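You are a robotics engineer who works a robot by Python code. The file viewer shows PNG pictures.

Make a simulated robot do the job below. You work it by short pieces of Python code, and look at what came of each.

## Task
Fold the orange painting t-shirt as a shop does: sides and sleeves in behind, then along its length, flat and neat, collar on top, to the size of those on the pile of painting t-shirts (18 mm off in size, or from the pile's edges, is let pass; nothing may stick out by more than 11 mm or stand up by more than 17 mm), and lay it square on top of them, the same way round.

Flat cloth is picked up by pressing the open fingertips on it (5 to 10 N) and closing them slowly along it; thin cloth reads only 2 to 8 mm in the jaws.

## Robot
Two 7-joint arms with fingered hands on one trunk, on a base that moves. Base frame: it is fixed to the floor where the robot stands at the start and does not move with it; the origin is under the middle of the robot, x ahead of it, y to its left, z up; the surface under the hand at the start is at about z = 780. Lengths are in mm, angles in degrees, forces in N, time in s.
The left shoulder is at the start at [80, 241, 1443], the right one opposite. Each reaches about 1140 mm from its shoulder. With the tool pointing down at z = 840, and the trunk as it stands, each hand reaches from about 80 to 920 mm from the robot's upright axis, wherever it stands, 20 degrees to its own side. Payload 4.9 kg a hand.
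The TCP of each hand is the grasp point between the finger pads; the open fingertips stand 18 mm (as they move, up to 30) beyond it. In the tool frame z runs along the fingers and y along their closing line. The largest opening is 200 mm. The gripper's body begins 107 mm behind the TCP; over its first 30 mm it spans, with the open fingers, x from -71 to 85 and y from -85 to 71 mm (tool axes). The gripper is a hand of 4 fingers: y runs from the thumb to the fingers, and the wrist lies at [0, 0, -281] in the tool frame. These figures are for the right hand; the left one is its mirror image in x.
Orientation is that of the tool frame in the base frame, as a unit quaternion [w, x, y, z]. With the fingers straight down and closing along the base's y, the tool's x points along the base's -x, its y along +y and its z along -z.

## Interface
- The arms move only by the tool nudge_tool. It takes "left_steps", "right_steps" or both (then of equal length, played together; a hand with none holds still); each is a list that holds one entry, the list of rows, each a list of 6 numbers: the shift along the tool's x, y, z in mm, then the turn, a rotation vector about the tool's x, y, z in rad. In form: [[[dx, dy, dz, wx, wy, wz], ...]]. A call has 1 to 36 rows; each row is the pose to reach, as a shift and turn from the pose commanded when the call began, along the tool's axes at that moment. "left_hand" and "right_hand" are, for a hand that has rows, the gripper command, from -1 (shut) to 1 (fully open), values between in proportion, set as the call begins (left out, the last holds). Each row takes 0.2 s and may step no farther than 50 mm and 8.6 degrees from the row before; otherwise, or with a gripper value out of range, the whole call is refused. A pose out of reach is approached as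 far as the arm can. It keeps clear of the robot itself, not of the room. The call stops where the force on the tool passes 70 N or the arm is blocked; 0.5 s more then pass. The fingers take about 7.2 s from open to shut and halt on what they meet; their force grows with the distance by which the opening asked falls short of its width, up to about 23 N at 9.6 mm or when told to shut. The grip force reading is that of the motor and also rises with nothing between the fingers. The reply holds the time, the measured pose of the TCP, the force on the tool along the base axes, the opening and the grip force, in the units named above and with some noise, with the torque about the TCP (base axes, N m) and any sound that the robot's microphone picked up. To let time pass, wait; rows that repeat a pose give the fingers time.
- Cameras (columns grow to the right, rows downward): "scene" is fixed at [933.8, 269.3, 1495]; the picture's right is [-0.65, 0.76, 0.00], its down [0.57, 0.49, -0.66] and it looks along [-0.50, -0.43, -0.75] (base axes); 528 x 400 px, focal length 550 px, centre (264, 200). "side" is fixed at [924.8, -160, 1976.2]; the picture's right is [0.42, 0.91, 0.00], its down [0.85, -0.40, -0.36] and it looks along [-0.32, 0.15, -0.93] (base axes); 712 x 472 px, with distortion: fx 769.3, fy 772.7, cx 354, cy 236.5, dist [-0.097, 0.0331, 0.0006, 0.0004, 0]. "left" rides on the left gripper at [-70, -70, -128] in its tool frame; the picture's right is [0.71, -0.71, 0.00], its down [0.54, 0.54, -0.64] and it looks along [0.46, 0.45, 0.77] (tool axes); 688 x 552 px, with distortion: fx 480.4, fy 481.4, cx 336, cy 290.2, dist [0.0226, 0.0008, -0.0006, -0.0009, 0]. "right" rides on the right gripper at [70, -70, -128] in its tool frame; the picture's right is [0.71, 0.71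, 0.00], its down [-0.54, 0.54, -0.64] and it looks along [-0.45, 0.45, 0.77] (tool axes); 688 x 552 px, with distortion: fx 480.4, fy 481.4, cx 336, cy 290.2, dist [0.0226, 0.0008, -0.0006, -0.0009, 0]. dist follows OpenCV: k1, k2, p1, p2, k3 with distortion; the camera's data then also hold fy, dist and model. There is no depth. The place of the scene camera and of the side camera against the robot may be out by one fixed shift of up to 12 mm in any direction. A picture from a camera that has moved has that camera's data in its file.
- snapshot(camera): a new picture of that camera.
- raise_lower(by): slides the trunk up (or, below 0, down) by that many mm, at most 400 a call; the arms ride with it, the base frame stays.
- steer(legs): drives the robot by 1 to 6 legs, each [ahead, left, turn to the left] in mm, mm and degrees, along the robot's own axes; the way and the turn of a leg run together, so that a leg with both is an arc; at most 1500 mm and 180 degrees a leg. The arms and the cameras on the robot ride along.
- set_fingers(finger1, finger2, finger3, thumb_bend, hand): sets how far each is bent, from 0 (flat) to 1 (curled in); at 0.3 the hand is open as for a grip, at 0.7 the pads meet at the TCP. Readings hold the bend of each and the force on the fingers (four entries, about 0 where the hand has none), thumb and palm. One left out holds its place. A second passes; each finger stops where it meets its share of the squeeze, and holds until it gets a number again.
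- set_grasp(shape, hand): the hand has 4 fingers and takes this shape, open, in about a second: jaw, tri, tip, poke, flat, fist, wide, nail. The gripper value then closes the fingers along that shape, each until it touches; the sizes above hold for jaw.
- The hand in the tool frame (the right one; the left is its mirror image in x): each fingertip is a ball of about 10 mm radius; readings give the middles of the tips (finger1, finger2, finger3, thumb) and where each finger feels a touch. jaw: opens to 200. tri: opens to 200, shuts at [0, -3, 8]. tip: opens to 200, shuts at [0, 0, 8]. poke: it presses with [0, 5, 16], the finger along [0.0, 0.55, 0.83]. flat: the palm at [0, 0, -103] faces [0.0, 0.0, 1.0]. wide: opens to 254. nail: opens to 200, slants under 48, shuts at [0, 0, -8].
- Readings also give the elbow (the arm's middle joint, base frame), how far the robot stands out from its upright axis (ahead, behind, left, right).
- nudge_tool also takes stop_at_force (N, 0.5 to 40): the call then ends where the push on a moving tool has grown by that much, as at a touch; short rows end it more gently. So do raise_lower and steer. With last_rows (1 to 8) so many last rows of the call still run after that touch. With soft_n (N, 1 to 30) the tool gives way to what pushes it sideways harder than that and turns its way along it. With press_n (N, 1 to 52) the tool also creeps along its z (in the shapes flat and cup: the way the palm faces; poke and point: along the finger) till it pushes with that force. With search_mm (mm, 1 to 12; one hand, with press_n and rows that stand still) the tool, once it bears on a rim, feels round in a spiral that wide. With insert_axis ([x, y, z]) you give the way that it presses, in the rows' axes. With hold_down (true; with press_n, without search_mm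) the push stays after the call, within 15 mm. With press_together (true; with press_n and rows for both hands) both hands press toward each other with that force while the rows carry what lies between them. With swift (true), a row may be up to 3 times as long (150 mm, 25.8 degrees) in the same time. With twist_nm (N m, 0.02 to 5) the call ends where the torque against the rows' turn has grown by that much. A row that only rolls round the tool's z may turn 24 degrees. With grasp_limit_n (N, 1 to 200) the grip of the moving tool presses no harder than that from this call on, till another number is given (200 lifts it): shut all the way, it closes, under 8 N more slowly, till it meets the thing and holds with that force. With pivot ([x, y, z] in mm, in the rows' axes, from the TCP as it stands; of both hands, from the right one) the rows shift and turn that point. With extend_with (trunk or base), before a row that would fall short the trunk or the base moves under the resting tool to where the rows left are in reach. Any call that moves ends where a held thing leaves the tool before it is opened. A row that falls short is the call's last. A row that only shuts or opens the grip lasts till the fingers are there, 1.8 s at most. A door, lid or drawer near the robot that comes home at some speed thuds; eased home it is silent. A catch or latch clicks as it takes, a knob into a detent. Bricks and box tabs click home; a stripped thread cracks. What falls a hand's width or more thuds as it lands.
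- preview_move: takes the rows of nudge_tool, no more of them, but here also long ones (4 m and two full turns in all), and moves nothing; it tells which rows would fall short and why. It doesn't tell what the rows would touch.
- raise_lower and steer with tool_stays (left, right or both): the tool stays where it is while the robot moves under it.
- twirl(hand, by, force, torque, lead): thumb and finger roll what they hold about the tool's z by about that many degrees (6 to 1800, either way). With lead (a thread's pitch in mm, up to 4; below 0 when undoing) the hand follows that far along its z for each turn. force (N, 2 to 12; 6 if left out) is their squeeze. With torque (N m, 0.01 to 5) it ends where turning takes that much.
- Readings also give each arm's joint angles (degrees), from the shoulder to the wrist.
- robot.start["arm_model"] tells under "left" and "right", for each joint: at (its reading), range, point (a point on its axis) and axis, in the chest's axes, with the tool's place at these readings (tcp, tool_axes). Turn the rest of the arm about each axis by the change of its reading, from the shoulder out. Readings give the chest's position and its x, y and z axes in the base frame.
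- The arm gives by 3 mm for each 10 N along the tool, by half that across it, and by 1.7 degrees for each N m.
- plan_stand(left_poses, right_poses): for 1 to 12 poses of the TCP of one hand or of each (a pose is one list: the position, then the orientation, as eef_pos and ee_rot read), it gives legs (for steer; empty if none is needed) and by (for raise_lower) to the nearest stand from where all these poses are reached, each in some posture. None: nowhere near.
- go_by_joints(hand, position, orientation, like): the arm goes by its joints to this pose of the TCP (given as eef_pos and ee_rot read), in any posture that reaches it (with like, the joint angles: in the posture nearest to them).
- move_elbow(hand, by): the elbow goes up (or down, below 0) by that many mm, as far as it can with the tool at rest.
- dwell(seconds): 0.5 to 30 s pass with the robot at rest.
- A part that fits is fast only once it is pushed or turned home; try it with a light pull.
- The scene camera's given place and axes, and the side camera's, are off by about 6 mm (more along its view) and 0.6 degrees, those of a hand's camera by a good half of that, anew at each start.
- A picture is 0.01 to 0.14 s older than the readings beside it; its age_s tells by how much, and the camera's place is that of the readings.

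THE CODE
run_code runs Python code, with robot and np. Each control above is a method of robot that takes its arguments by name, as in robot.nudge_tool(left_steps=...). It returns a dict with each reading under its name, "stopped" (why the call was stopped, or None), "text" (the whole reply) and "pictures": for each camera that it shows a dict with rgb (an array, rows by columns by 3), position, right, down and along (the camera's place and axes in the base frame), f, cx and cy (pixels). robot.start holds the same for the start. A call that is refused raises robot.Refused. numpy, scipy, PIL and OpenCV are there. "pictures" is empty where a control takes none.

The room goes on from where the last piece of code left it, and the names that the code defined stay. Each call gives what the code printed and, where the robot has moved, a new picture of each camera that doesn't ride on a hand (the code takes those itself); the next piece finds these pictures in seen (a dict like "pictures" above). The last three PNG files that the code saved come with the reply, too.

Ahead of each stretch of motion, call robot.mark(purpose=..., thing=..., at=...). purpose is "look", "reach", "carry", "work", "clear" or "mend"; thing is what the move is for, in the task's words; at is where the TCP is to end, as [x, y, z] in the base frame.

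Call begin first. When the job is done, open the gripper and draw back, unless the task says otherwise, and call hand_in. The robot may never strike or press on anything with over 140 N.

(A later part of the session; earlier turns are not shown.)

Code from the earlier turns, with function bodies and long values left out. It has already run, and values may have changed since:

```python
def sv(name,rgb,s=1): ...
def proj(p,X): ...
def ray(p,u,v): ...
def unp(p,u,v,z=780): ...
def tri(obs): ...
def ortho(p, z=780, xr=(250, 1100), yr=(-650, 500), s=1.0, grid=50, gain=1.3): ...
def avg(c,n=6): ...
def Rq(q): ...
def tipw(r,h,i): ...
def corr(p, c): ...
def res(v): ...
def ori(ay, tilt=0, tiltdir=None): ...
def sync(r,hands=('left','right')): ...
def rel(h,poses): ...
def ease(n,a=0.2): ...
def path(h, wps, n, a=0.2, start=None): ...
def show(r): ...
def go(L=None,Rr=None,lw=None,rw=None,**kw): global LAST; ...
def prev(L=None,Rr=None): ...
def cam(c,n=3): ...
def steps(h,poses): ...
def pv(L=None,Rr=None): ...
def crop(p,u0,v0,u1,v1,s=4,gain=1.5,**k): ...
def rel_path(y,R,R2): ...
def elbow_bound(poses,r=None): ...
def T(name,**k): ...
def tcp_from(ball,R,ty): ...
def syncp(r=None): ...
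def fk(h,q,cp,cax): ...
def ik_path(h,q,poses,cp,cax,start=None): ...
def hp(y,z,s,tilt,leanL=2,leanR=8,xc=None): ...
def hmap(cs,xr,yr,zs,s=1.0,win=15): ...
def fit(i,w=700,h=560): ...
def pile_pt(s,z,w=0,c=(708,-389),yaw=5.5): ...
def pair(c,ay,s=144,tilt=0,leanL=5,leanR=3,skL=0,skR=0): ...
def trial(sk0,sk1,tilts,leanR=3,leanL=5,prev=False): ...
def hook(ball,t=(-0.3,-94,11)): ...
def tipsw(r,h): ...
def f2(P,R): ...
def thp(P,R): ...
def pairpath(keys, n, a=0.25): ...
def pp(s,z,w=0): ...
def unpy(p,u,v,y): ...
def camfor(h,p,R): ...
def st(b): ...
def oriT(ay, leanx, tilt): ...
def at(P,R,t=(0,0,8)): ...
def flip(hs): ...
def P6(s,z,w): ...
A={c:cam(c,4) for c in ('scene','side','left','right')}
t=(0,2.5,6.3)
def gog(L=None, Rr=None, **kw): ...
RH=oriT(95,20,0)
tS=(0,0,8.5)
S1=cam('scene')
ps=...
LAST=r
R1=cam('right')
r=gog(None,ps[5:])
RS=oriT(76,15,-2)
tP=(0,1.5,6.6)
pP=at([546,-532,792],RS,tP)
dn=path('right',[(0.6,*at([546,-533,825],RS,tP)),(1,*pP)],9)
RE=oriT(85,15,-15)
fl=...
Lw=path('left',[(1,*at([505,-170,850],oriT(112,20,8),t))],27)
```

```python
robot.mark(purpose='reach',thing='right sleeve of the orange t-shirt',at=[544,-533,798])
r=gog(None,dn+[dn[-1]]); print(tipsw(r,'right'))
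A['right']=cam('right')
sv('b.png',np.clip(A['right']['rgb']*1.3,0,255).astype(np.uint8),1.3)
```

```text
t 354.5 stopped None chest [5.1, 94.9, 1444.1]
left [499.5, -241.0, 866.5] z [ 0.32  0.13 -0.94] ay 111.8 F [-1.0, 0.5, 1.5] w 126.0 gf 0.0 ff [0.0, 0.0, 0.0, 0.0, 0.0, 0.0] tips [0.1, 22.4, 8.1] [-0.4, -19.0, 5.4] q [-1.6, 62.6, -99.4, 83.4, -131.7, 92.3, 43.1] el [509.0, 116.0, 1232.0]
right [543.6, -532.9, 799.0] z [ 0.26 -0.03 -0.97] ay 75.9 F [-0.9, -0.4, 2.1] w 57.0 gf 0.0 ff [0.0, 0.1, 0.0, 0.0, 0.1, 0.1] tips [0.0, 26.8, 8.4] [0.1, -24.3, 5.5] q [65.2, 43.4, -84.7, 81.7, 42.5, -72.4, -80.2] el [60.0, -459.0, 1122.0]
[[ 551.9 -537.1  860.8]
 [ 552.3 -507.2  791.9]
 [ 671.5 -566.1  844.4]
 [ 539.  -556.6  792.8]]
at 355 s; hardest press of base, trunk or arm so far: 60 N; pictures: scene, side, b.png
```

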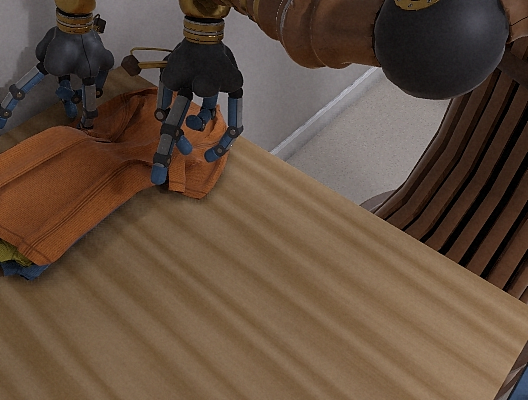

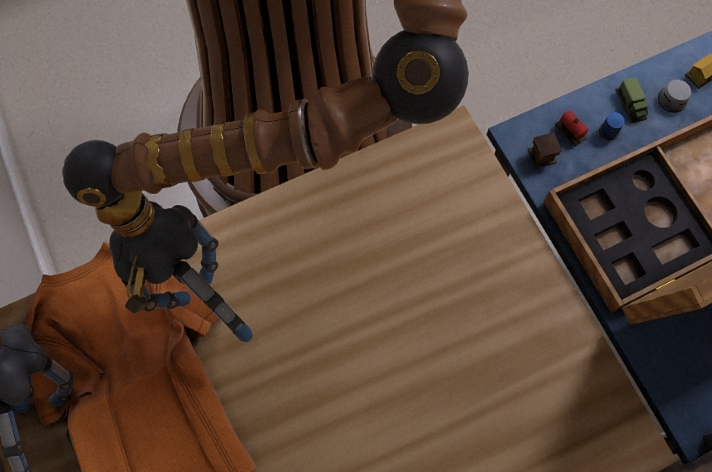

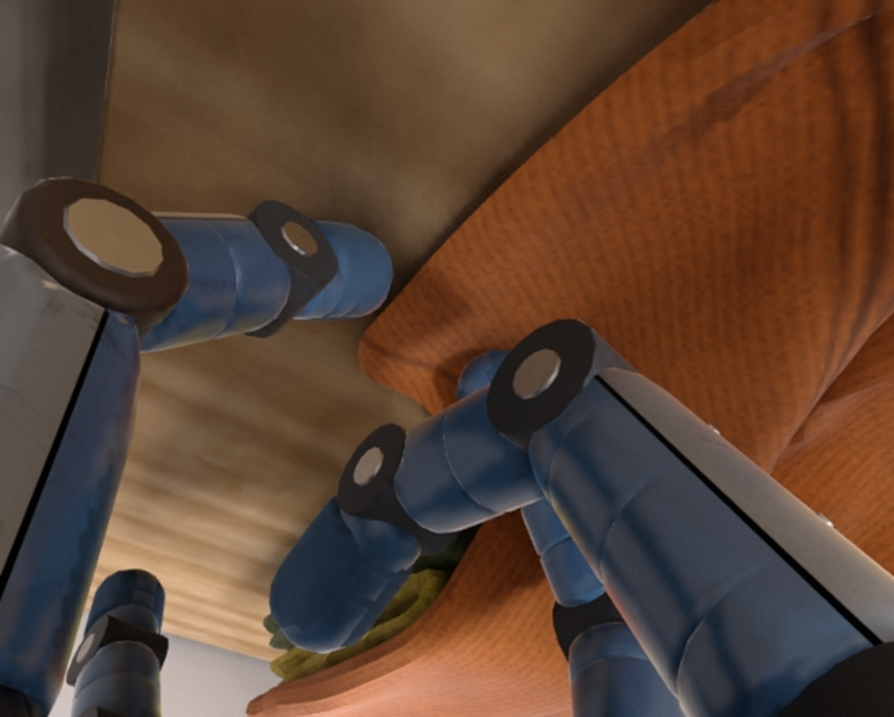

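```python
r=robot.set_fingers(finger2=0.72,thumb_bend=0.725,hand='right'); LAST=r; show(r)
robot.mark(purpose='work',thing='right sleeve of the orange t-shirt',at=[460,-345,810])
RE=oriT(85,22,-15)
fl=path('right',[(0.3,*at([525,-500,880],oriT(78,17,-3),tP)),(0.62,*at([490,-415,893],oriT(82,20,-8),tP)),(1,*at([464,-345,803],RE,tP))],20,start=pP)
r=go(None,fl[:6]); print(tipsw(r,'right'))
for c in ['scene','right','side']: A[c]=cam(c)
sv('b.png',np.clip(A['right']['rgb']*1.3,0,255).astype(np.uint8),1.3)
sv('a.png',crop(A['scene'],0,40,260,290,3.5,1.4),1)
```

```text
t 355.8 stopped None chest [4.7, 95.3, 1444.0]
left [499.5, -240.8, 866.5] z [ 0.32  0.13 -0.94] ay 111.8 F [-1.6, 0.6, 1.4] w 126.0 gf 0.1 ff [0.1, 0.0, 0.1, 0.0, 0.0, 0.1] tips [0.1, 22.4, 8.1] [-0.4, -19.0, 5.4] q [-1.7, 62.6, -99.4, 83.3, -131.7, 92.3, 43.1] el [509.0, 116.0, 1232.0]
right [543.7, -533.1, 799.9] z [ 0.26 -0.03 -0.97] ay 75.9 F [-2.9, 0.4, 5.4] w 50.8 gf 0.0 ff [0.1, 0.1, 0.0, 0.1, 0.0, 0.0] tips [-0.1, 13.1, 9.8] [-0.4, -1.0, 2.7] q [65.2, 43.4, -84.7, 81.7, 42.5, -72.4, -80.3] el [61.0, -459.0, 1122.0]
t 356.9 stopped stopped in row 4 (right hand): the held thing left the tool; the commanded pose is now the measured one chest [4.9, 94.9, 1444.4]
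left [499.5, -241.0, 866.5] z [ 0.32  0.13 -0.94] ay 111.8 F [-2.0, 0.6, 0.8] w 126.0 gf 0.1 ff [0.0, 0.0, 0.0, 0.1, 0.0, 0.0] tips [0.1, 22.4, 8.1] [-0.4, -19.0, 5.4] q [-1.7, 62.6, -99.4, 83.4, -131.7, 92.3, 43.1] el [509.0, 116.0, 1232.0]
right [537.2, -527.0, 837.8] z [ 0.27 -0.03 -0.96] ay 76.4 F [-0.3, -0.4, -2.2] w 51.4 gf 0.0 ff [0.0, 0.0, 0.1, 0.0, 0.1, 0.1] tips [-1.4, 10.9, 7.9] [0.2, -4.1, 4.1] q [68.0, 44.7, -85.6, 88.1, 43.3, -75.9, -78.4] el [46.0, -469.0, 1129.0]
[[ 544.8 -530.9  899.7]
 [ 543.2 -517.   831. ]
 [ 664.8 -559.1  884.9]
 [ 537.2 -531.1  833.7]]
at 357 s; hardest press of base, trunk or arm so far: 60 N; pictures: scene, side, b.png, a.png
```

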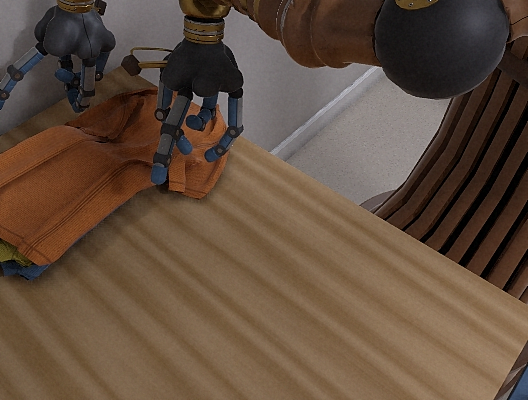

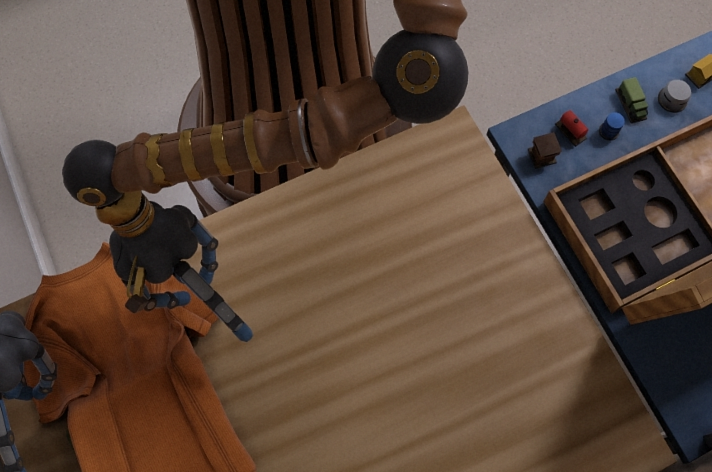

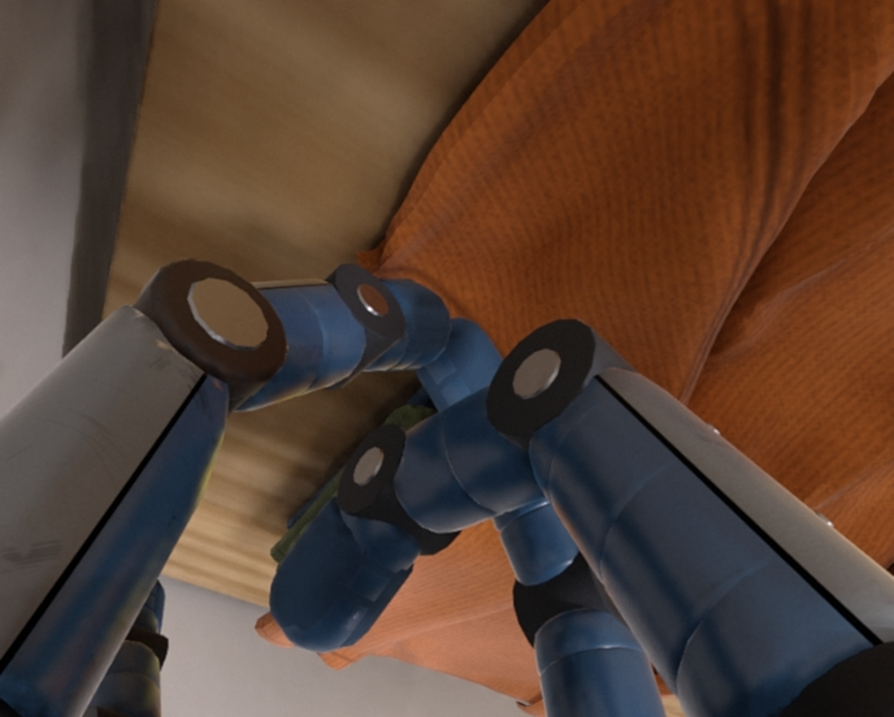

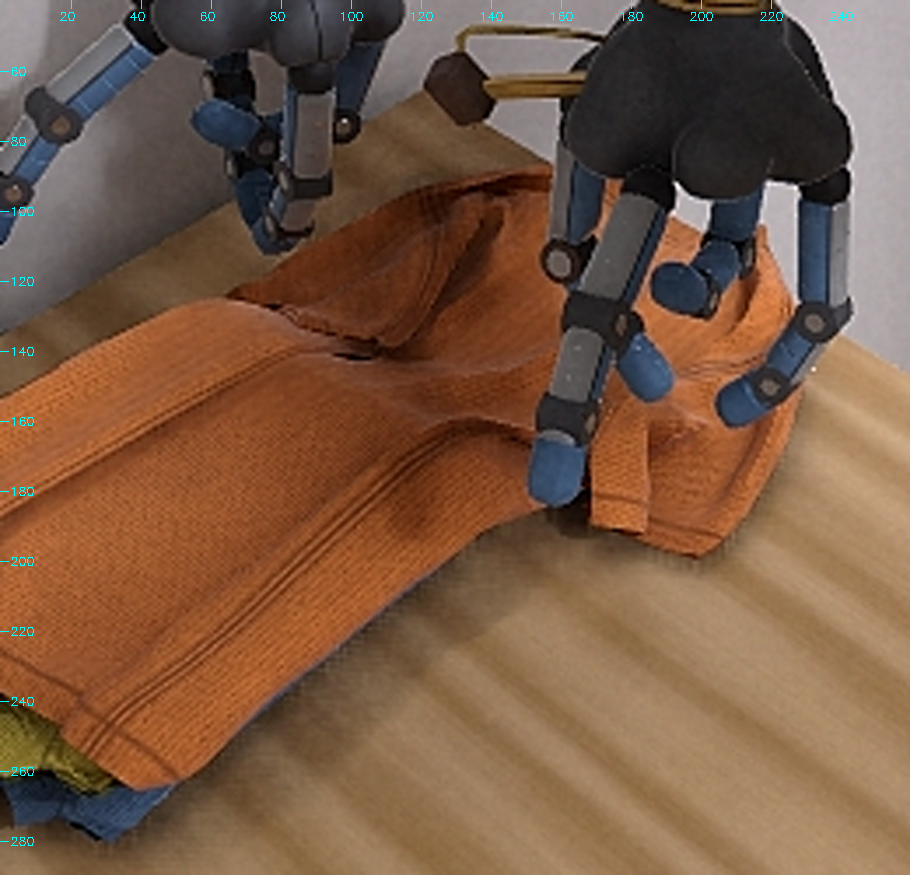

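```python
robot.mark(purpose='mend',thing='right sleeve of the orange t-shirt',at=[540,-540,798])
sync(r)
r=robot.set_fingers(finger2=0.595,thumb_bend=0.69,hand='right'); LAST=r; show(r); print(tipsw(r,'right'))
for c in ['scene','right','side']: A[c]=cam(c)
sv('b.png',np.clip(A['right']['rgb']*1.3,0,255).astype(np.uint8),1.3)
sv('c.png',np.hstack([ortho(A[c],z=785,xr=(440,640),yr=(-620,-420),s=3,grid=20) for c in ('side','right')]),1)
```

```text
t 358.2 stopped None chest [5.2, 94.7, 1444.4]
left [499.6, -241.1, 866.4] z [ 0.32  0.13 -0.94] ay 111.8 F [-1.9, 0.4, 1.0] w 126.0 gf 0.0 ff [0.1, 0.0, 0.0, 0.0, 0.0, 0.1] tips [0.1, 22.4, 8.1] [-0.4, -19.0, 5.4] q [-1.7, 62.6, -99.4, 83.4, -131.8, 92.3, 43.1] el [509.0, 116.0, 1232.0]
right [537.5, -527.1, 837.4] z [ 0.27 -0.03 -0.96] ay 76.4 F [-0.8, -0.2, -2.1] w 53.9 gf 0.0 ff [0.0, 0.0, 0.1, 0.0, 0.1, 0.1] tips [0.2, 29.0, 8.3] [-0.3, -9.0, 5.5] q [67.9, 44.7, -85.5, 88.0, 43.4, -75.9, -78.5] el [46.0, -469.0, 1129.0]
[[ 545.2 -531.1  899.3]
 [ 546.4 -499.1  830.4]
 [ 665.2 -559.2  884.2]
 [ 537.1 -536.1  831.9]]
at 358 s; hardest press of base, trunk or arm so far: 60 N; pictures: scene, side, b.png, c.png
```

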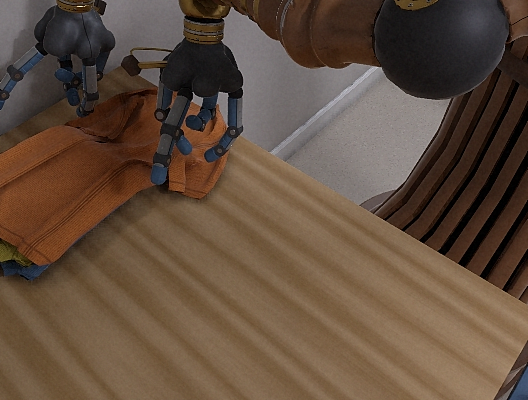

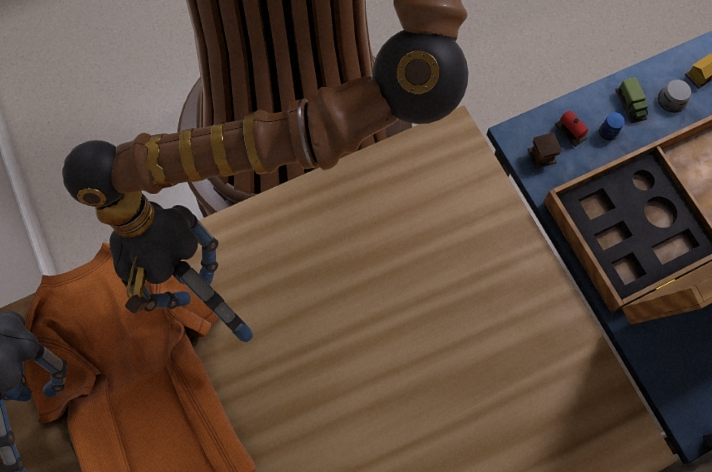

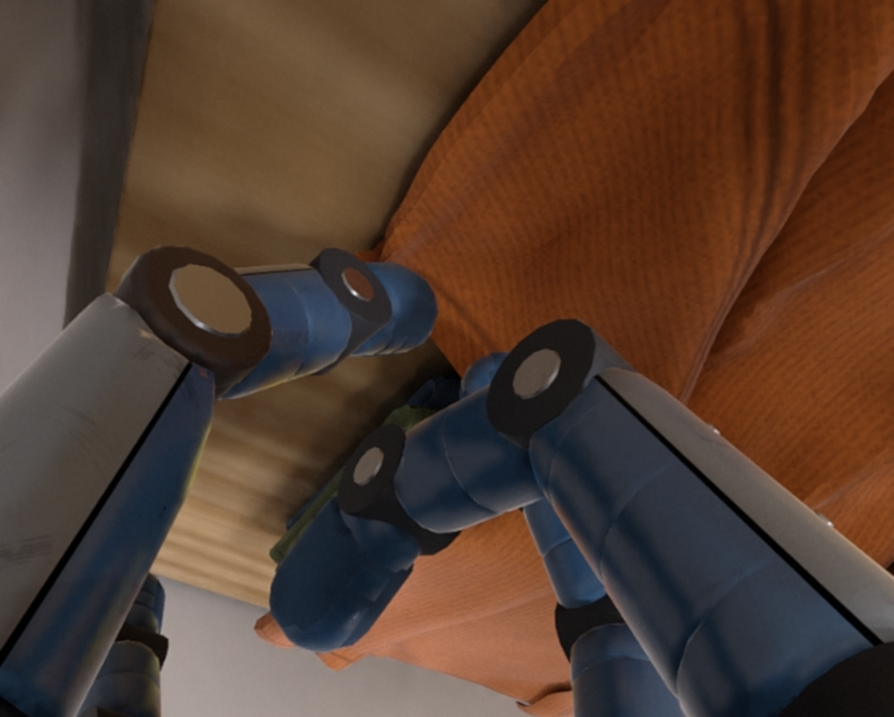

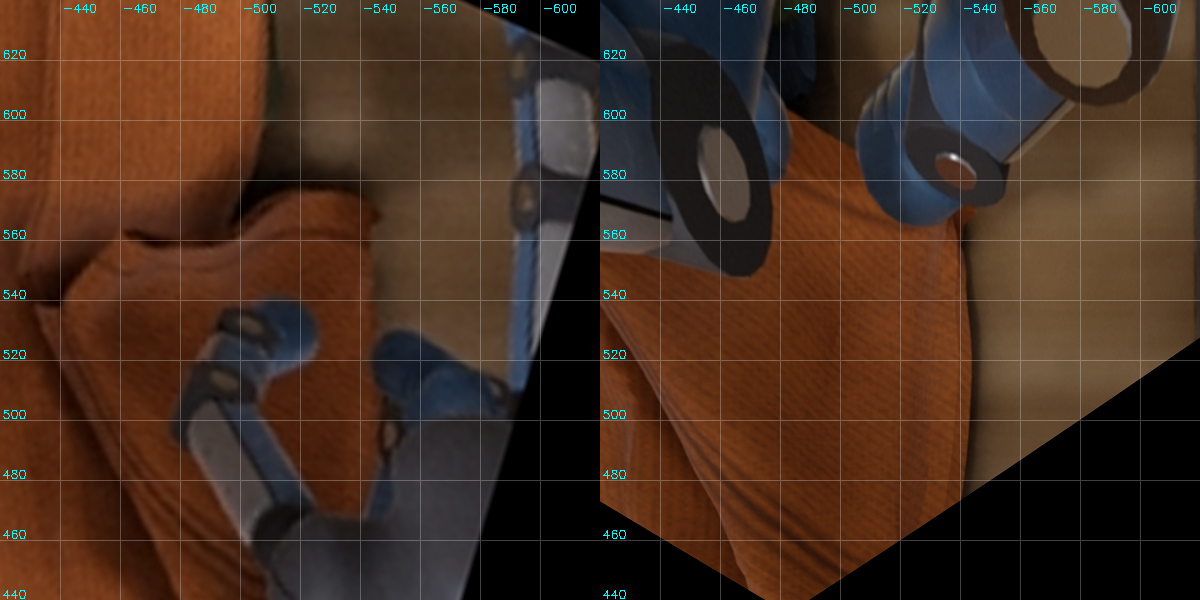

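```python
RS=oriT(68,15,-8)
tT=(0,-9,5.5)
pP=at([538,-553,790],RS,tT)
for nm,tt in (('cam',(70,-70,-128)),('thumb kn',(0,-72,-65)),('body',(0,-85,-120)),('f3',(-140,0,-10)),('f2',(0,35,8)),('wrist',(0,0,-281))): print(nm,np.round(pP[0]+RS@np.array(tt)))
dn=path('right',[(0.55,*at([538,-555,810],RS,tT)),(1,*pP)],7)
r=gog(None,dn+[dn[-1]]*2); print(tipsw(r,'right'))
A['right']=cam('right')
sv('b.png',np.clip(A['right']['rgb']*1.3,0,255).astype(np.uint8),1.3)
```

```text
cam [ 415. -585.  891.]
thumb kn [ 494. -613.  849.]
body [ 473. -626.  899.]
f3 [ 660. -600.  842.]
f2 [ 555. -513.  794.]
wrist [ 458. -553. 1065.]
t 360.5 stopped None chest [5.3, 94.6, 1444.4]
left [499.6, -241.1, 866.4] z [ 0.32  0.13 -0.94] ay 111.8 F [-2.0, 0.3, 0.9] w 126.0 gf 0.0 ff [0.0, 0.1, 0.1, 0.0, 0.0, 0.1] tips [0.1, 22.4, 8.1] [-0.4, -19.0, 5.4] q [-1.7, 62.6, -99.4, 83.4, -131.8, 92.3, 43.1] el [509.0, 116.0, 1232.0]
right [539.7, -544.9, 796.6] z [ 0.29  0.03 -0.96] ay 68.1 F [0.1, -1.6, 2.8] w 51.8 gf 0.3 ff [0.0, 0.1, 0.1, 0.0, 0.7, 0.0] tips [-0.4, 37.1, 8.0] [-0.6, -8.0, 4.1] q [66.3, 42.1, -81.6, 79.5, 46.0, -71.3, -77.3] el [54.0, -455.0, 1117.0]
[[ 545.  -556.2  857.8]
 [ 556.1 -510.7  794.3]
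 [ 660.2 -599.6  841.6]
 [ 538.5 -552.4  791.7]]
at 360 s; hardest press of base, trunk or arm so far: 60 N; pictures: scene, side, b.png
```

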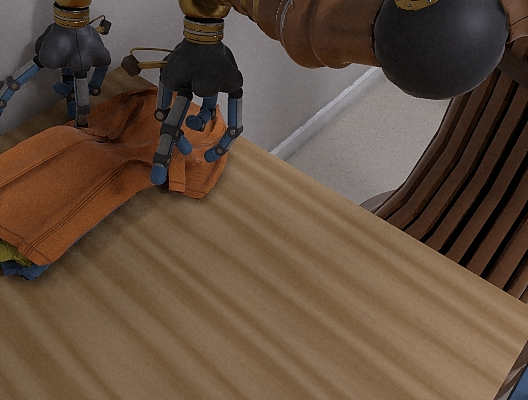

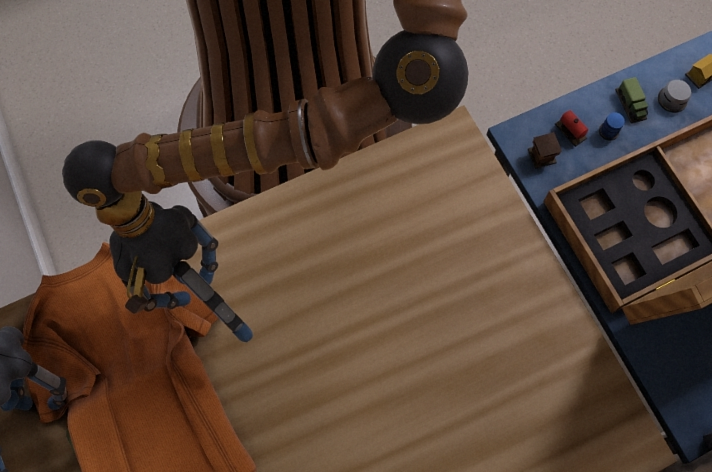

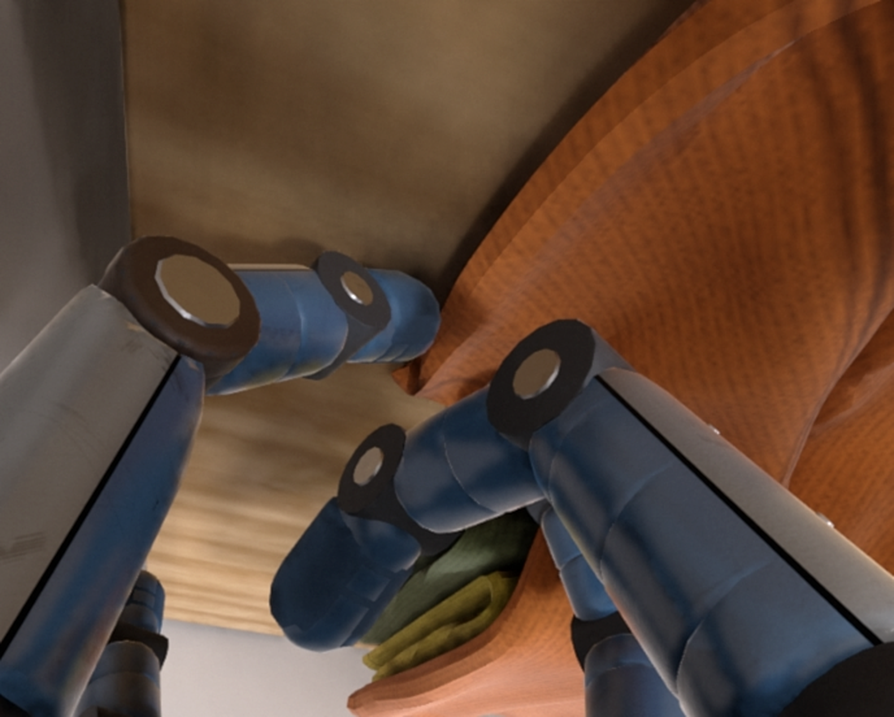

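```python
r=robot.set_fingers(finger2=0.73,hand='right'); LAST=r; show(r)
r=robot.set_fingers(finger2=0.73,thumb_bend=0.715,hand='right'); LAST=r; show(r); print(tipsw(r,'right'))
A['right']=cam('right')
sv('b.png',np.clip(A['right']['rgb']*1.3,0,255).astype(np.uint8),1.3)
```

```text
t 361.8 stopped None chest [4.9, 95.3, 1444.4]
left [499.6, -240.8, 866.5] z [ 0.32  0.13 -0.94] ay 111.8 F [-1.9, 0.5, 0.9] w 126.0 gf 0.1 ff [0.0, 0.0, 0.0, 0.0, 0.0, 0.0] tips [0.1, 22.4, 8.1] [-0.4, -19.0, 5.4] q [-1.7, 62.5, -99.4, 83.3, -131.7, 92.2, 43.0] el [509.0, 116.0, 1232.0]
right [540.0, -544.5, 798.5] z [ 0.29  0.03 -0.96] ay 68.1 F [0.7, -0.4, 6.6] w 53.5 gf 1.3 ff [0.0, 1.9, 0.0, 0.0, 0.8, 0.0] tips [-0.2, 18.8, 10.8] [-0.5, -8.6, 5.6] q [66.3, 42.1, -81.5, 79.6, 46.2, -71.4, -77.4] el [54.0, -455.0, 1117.0]
t 363.2 stopped None chest [4.7, 95.4, 1444.4]
left [499.5, -240.9, 866.5] z [ 0.32  0.13 -0.94] ay 111.8 F [-1.9, 0.6, 0.9] w 126.0 gf 0.1 ff [0.1, 0.0, 0.0, 0.1, 0.0, 0.0] tips [0.1, 22.4, 8.1] [-0.4, -19.0, 5.4] q [-1.7, 62.6, -99.4, 83.3, -131.7, 92.2, 43.0] el [509.0, 116.0, 1232.0]
right [540.0, -544.5, 798.5] z [ 0.29  0.03 -0.96] ay 68.1 F [0.1, -0.6, 6.4] w 53.5 gf 2.2 ff [0.1, 0.0, 0.0, 0.1, 4.0, 0.0] tips [0.5, 10.2, 7.9] [0.8, -6.9, 6.6] q [66.2, 42.1, -81.5, 79.5, 46.2, -71.4, -77.3] el [54.0, -455.0, 1117.0]
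[[ 545.3 -555.8  859.7]
 [ 545.6 -534.7  792.2]
 [ 660.5 -599.2  843.5]
 [ 538.6 -550.3  791. ]]
at 363 s; hardest press of base, trunk or arm so far: 60 N; pictures: scene, side, b.png
```

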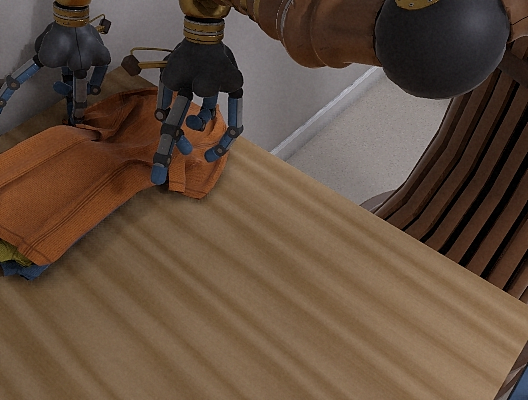

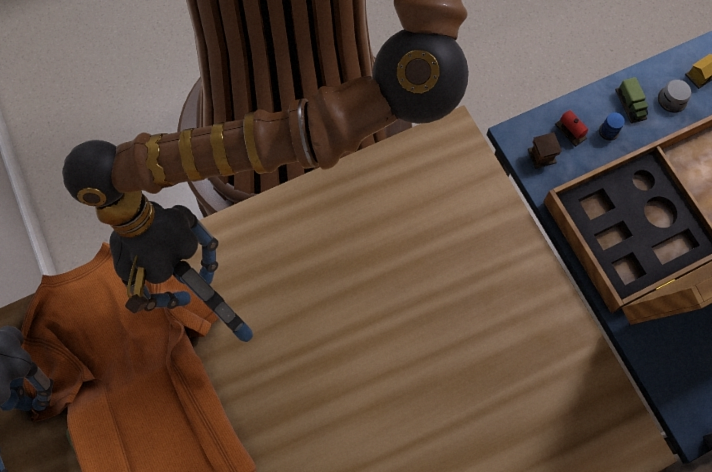

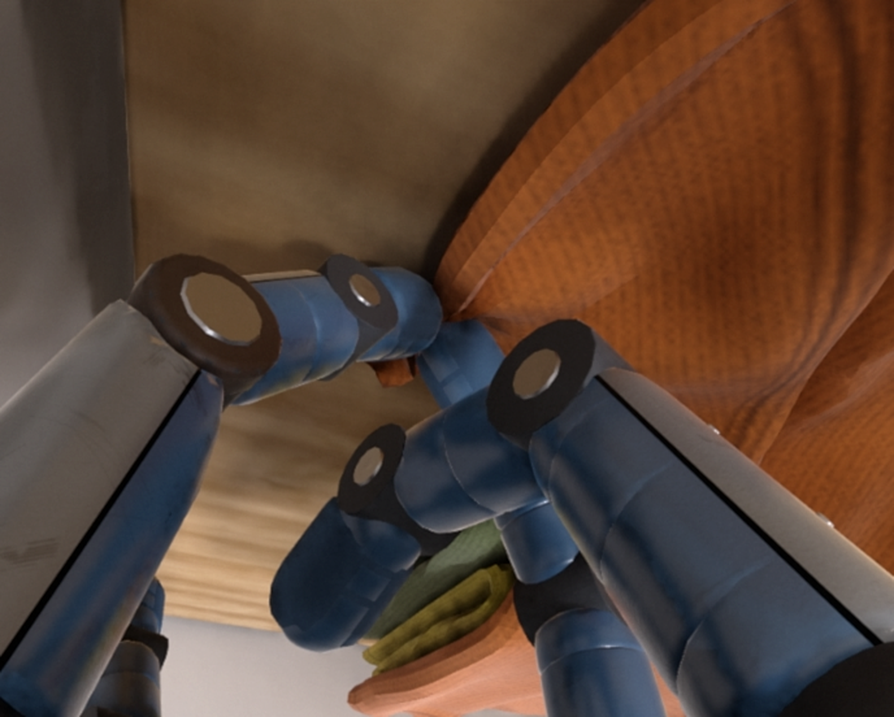

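```python
robot.mark(purpose='work',thing='right sleeve of the orange t-shirt',at=[460,-345,810])
tP=(0,1.5,7)
st=at([542,-542.5,791.5],RS,tP)
fl=path('right',[(0.3,*at([522,-505,872],oriT(72,17,-8),tP)),(0.62,*at([488,-420,885],oriT(79,20,-10),tP)),(1,*at([462,-348,803],RE,tP))],22,a=0.25)
r=go(None,fl[:6]); print(tipsw(r,'right'))
for c in ['scene','right','side']: A[c]=cam(c)
sv('b.png',np.clip(A['right']['rgb']*1.3,0,255).astype(np.uint8),1.3)
sv('a.png',crop(A['scene'],0,40,260,290,3.5,1.4),1)
```

```text
t 365.0 stopped None chest [4.8, 94.9, 1444.5]
left [499.4, -241.0, 866.5] z [ 0.32  0.13 -0.94] ay 111.8 F [-1.9, 0.5, 0.9] w 126.0 gf 0.0 ff [0.0, 0.0, 0.0, 0.0, 0.0, 0.0] tips [0.1, 22.4, 8.1] [-0.4, -19.0, 5.4] q [-1.7, 62.5, -99.4, 83.3, -131.7, 92.2, 43.1] el [509.0, 116.0, 1232.0]
right [525.4, -518.7, 868.4] z [ 0.31  0.04 -0.95] ay 70.8 F [0.5, -1.9, 0.0] w 54.9 gf 0.1 ff [0.0, 0.0, 0.1, 0.0, 0.0, 0.0] tips [0.1, 8.1, 5.5] [-0.2, -9.6, 6.9] q [72.0, 42.8, -83.3, 93.0, 46.4, -78.6, -74.6] el [24.0, -463.0, 1120.0]
[[ 529.5 -529.3  929.8]
 [ 529.7 -510.9  864.3]
 [ 646.8 -567.8  917.1]
 [ 524.6 -527.5  860.5]]
at 365 s; hardest press of base, trunk or arm so far: 60 N; pictures: scene, side, b.png, a.png
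```

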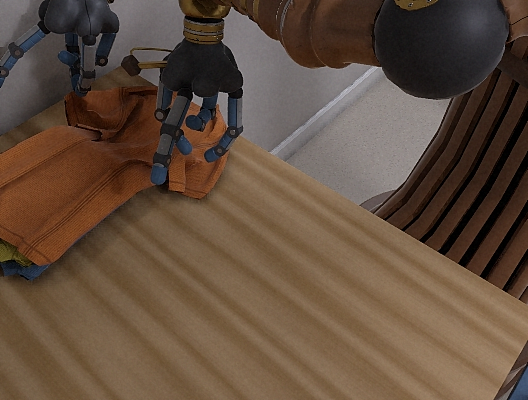

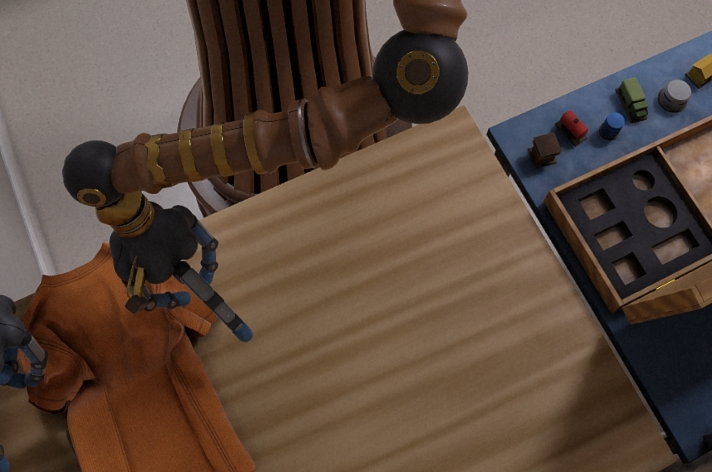

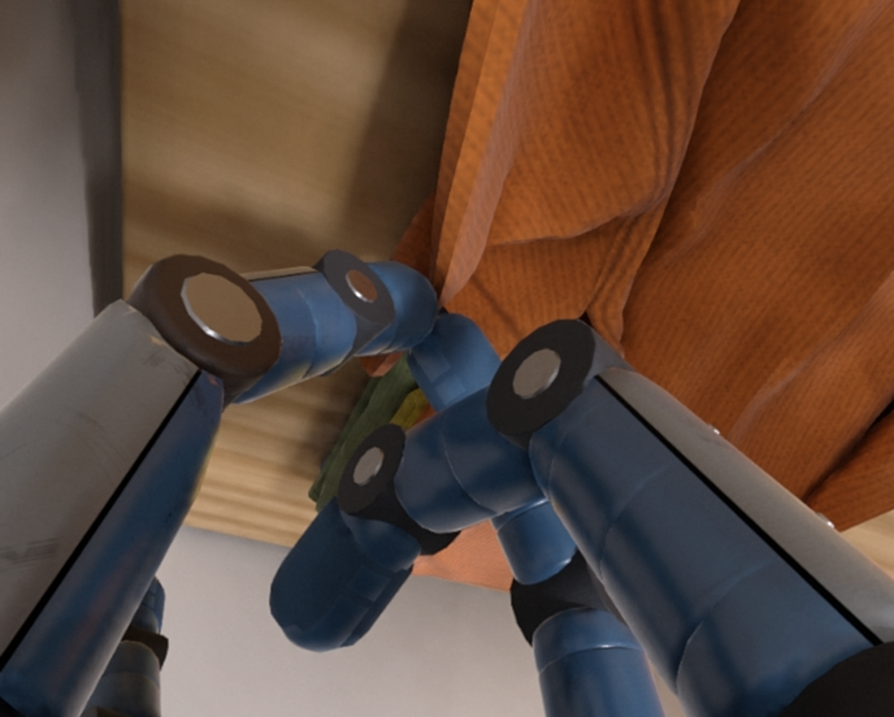

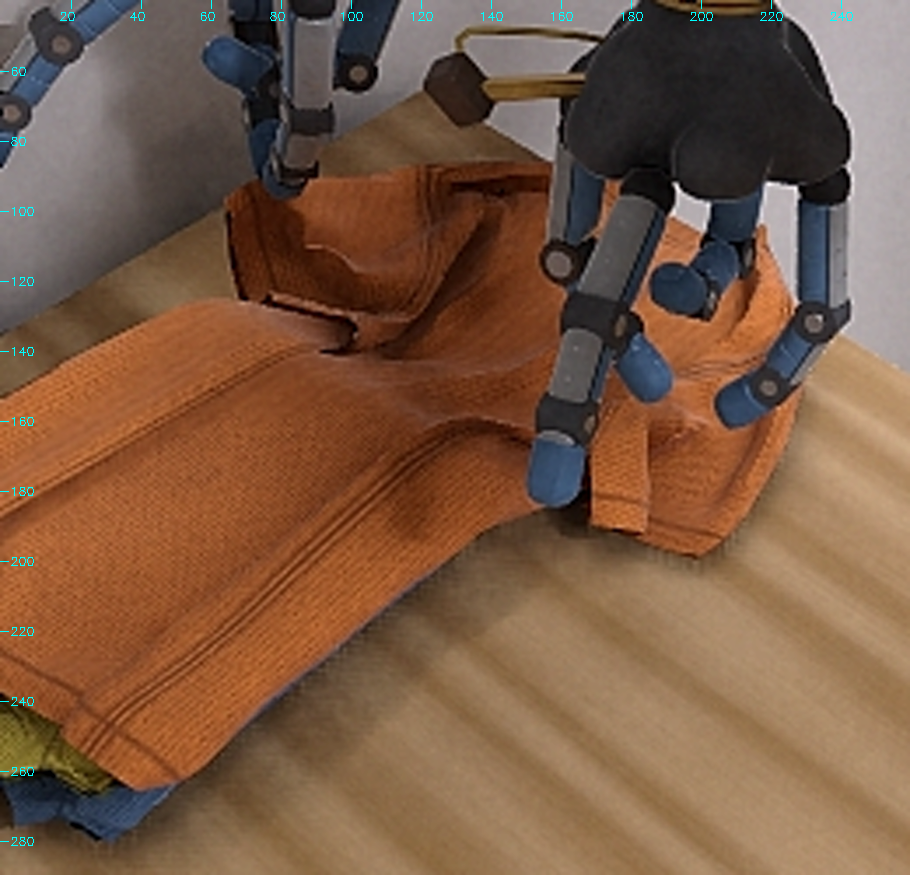

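```python
fl=path('right',[(0.22,*at([508,-475,885],oriT(75,18,-9),tP)),(0.55,*at([480,-412,880],oriT(80,21,-11),tP)),(1,*at([455,-360,815],RE,tP))],15,a=0.25)
print(pv(None,fl))
r=go(None,fl); print(tipsw(r,'right'))
for c in ['scene','right','side','left']: A[c]=cam(c)
sv('b.png',np.hstack([np.clip(A['left']['rgb']*1.3,0,255).astype(np.uint8),np.clip(A['right']['rgb']*1.3,0,255).astype(np.uint8)]),1)
sv('a.png',crop(A['scene'],0,40,260,290,3.5,1.4),1)
sv('c.png',np.hstack([ortho(A[c],z=795,xr=(320,660),yr=(-600,-280),s=1.7) for c in ('scene','side','right')]),1)
```

```text
every row is in reach
t 368.3 stopped stopped in row 13 (right hand): the held thing left the tool; the commanded pose is now the measured one chest [4.3, 95.4, 1444.5]
left [499.5, -241.1, 866.4] z [ 0.32  0.13 -0.94] ay 111.8 F [-2.4, 0.4, 1.1] w 126.0 gf 0.1 ff [0.0, 0.0, 0.0, 0.0, 0.0, 0.1] tips [0.1, 22.4, 8.1] [-0.4, -19.0, 5.4] q [-1.7, 62.5, -99.4, 83.2, -131.7, 92.2, 43.0] el [509.0, 116.0, 1232.0]
right [456.0, -371.6, 841.4] z [ 0.39  0.19 -0.9 ] ay 84.0 F [-0.9, -0.1, 1.4] w 54.6 gf 0.1 ff [0.1, 0.0, 0.0, 0.1, 0.0, 0.0] tips [0.1, 7.4, 5.5] [-0.2, -9.2, 7.0] q [94.3, 33.9, -104.5, 110.1, 44.7, -75.8, -83.0] el [-69.0, -390.0, 1068.0]
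[[ 456.2 -386.9  902. ]
 [ 458.8 -363.4  838.2]
 [ 579.8 -399.   900.2]
 [ 458.  -379.2  832.9]]
at 368 s; hardest press of base, trunk or arm so far: 60 N; pictures: scene, side, b.png, a.png, c.png
```

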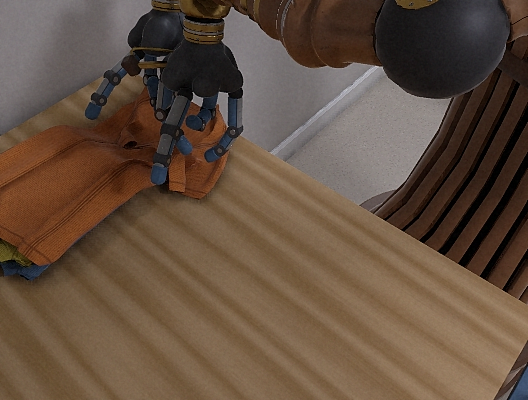

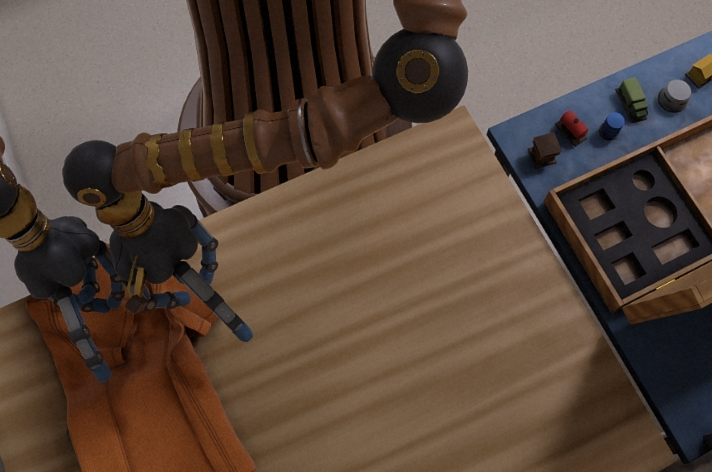

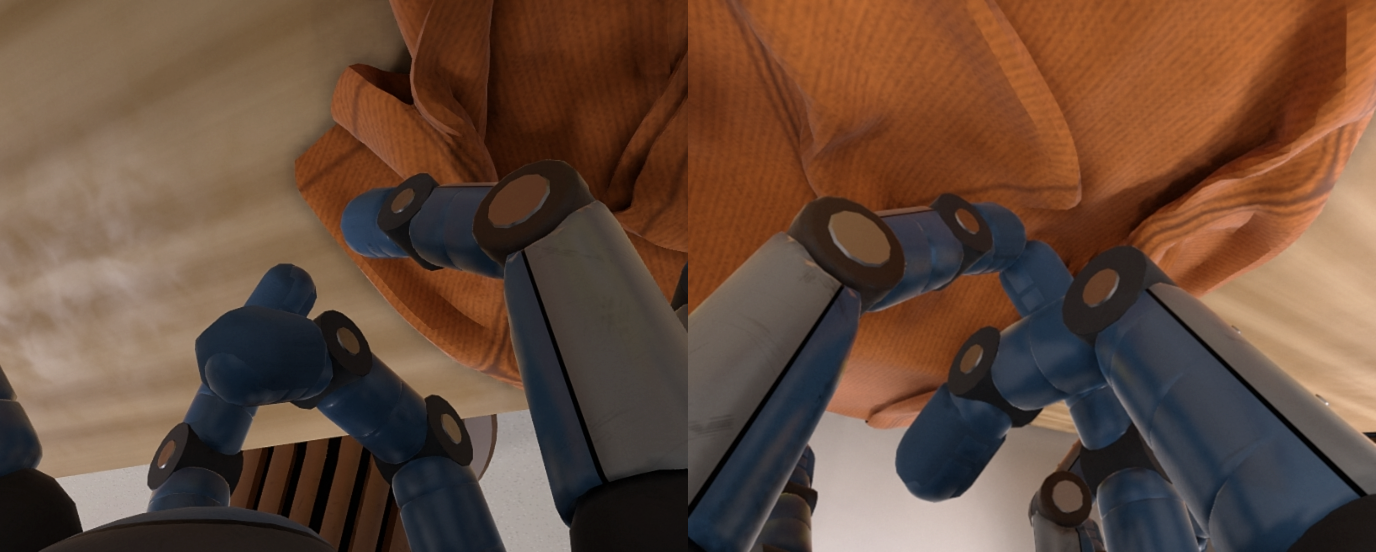

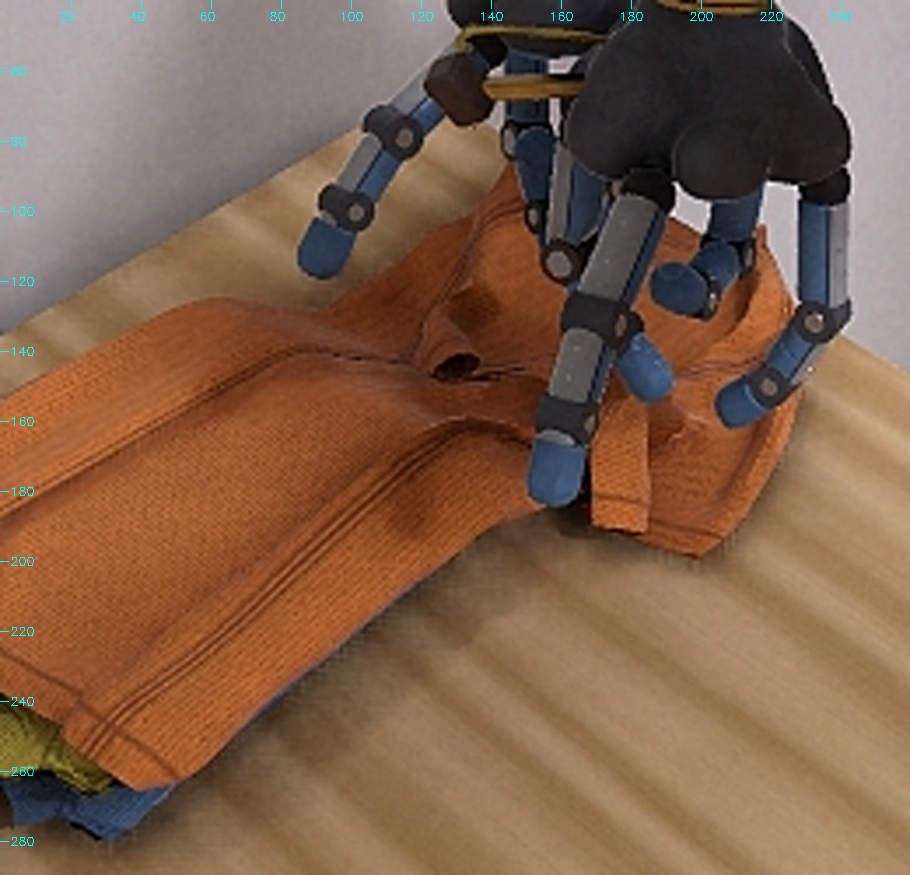

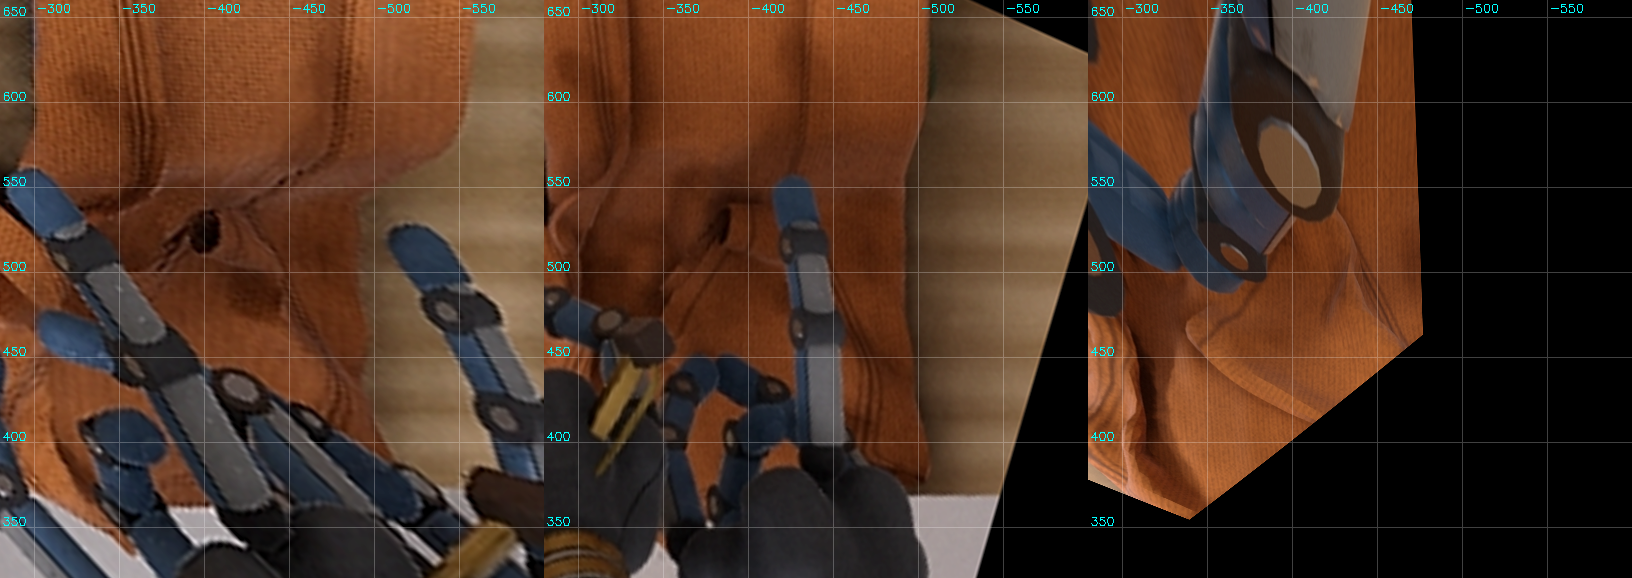

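```python
sync(r)
robot.mark(purpose='reach',thing='left sleeve and side of the orange t-shirt',at=[778,-325,895])
up=path('right',[(1,*at([475,-378,880],oriT(86,22,-13),tP))],4,a=0.3)
r=gog(None,up)
r=robot.set_fingers(finger2=0.595,thumb_bend=0.69,hand='right'); LAST=r
r=robot.set_fingers(finger2=0.695,thumb_bend=0.595,hand='left'); LAST=r
RF=oriT(94,20,-12)
Rp=path('right',[(0.5,*at([620,-370,915],oriT(90,21,-12),tT)),(1,*at([778,-335,893],RF,tT))],14)
RC=oriT(104,18,0); tF=(0,11,8)
Lp=path('left',[(1,*at([506,-200,822],RC,tF))],14)
print(pv(Lp,Rp))
r=gog(Lp,Rp); print(tipsw(r,'right')); print(tipsw(r,'left'))
for c in ['scene','right','side','left']: A[c]=cam(c)
sv('b.png',np.hstack([np.clip(A['left']['rgb']*1.3,0,255).astype(np.uint8),np.clip(A['right']['rgb']*1.3,0,255).astype(np.uint8)]),1)
sv('a.png',np.hstack([ortho(A[c],z=855,xr=(560,880),yr=(-540,-230),s=1.7) for c in ('scene','side','right')]),1)
sv('c.png',np.hstack([ortho(A[c],z=786,xr=(320,620),yr=(-540,-170),s=1.5) for c in ('scene','side','left')]),1)
```

```text
t 369.6 stopped None chest [4.5, 95.3, 1444.5]
left [499.5, -241.0, 866.5] z [ 0.32  0.13 -0.94] ay 111.8 F [-2.3, 0.3, 1.0] w 126.0 gf 0.1 ff [0.0, 0.0, 0.0, 0.0, 0.0, 0.0] tips [0.1, 22.4, 8.1] [-0.4, -19.0, 5.4] q [-1.7, 62.5, -99.4, 83.2, -131.7, 92.2, 43.0] el [509.0, 116.0, 1232.0]
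right [471.9, -380.6, 886.5] z [ 0.39  0.19 -0.9 ] ay 85.8 F [-0.2, -1.1, -0.6] w 54.6 gf 0.0 ff [0.0, 0.0, 0.1, 0.1, 0.0, 0.1] tips [0.1, 7.4, 5.5] [-0.2, -9.2, 7.0] q [88.7, 36.3, -98.2, 112.3, 47.2, -79.6, -81.7] el [-51.0, -413.0, 1080.9]
every row is in reach
t 375.2 stopped None chest [6.7, 95.5, 1445.3]
left [505.8, -211.5, 830.2] z [ 0.3   0.08 -0.95] ay 104.2 F [-0.9, -1.8, 0.5] w 129.8 gf 0.0 ff [0.0, 0.0, 0.0, 0.1, 0.0, 0.0] tips [0.1, 12.2, 8.6] [-0.2, -37.3, 8.5] q [3.9, 61.3, -104.5, 86.7, -134.0, 86.3, 36.9] el [519.0, 154.0, 1221.0]
right [776.1, -328.6, 900.2] z [ 0.33  0.22 -0.92] ay 94.1 F [-0.6, -2.5, -0.2] w 53.5 gf 0.0 ff [0.0, 0.1, 0.1, 0.0, 0.0, 0.0] tips [0.1, 36.6, 7.4] [-0.1, -9.3, 6.4] q [29.1, 54.7, -70.2, 62.5, 61.0, -68.0, -86.7] el [267.0, -410.0, 1198.0]
[[ 780.7 -341.2  961.2]
 [ 775.8 -291.3  901. ]
 [ 904.3 -330.7  955.8]
 [ 778.9 -336.3  892.4]]
[[ 631.5 -180.2  883.1]
 [ 505.3 -199.   822. ]
 [ 513.5 -209.6  891.9]
 [ 517.7 -247.   822.2]]
at 375 s; hardest press of base, trunk or arm so far: 60 N; pictures: scene, side, b.png, a.png, c.png
```

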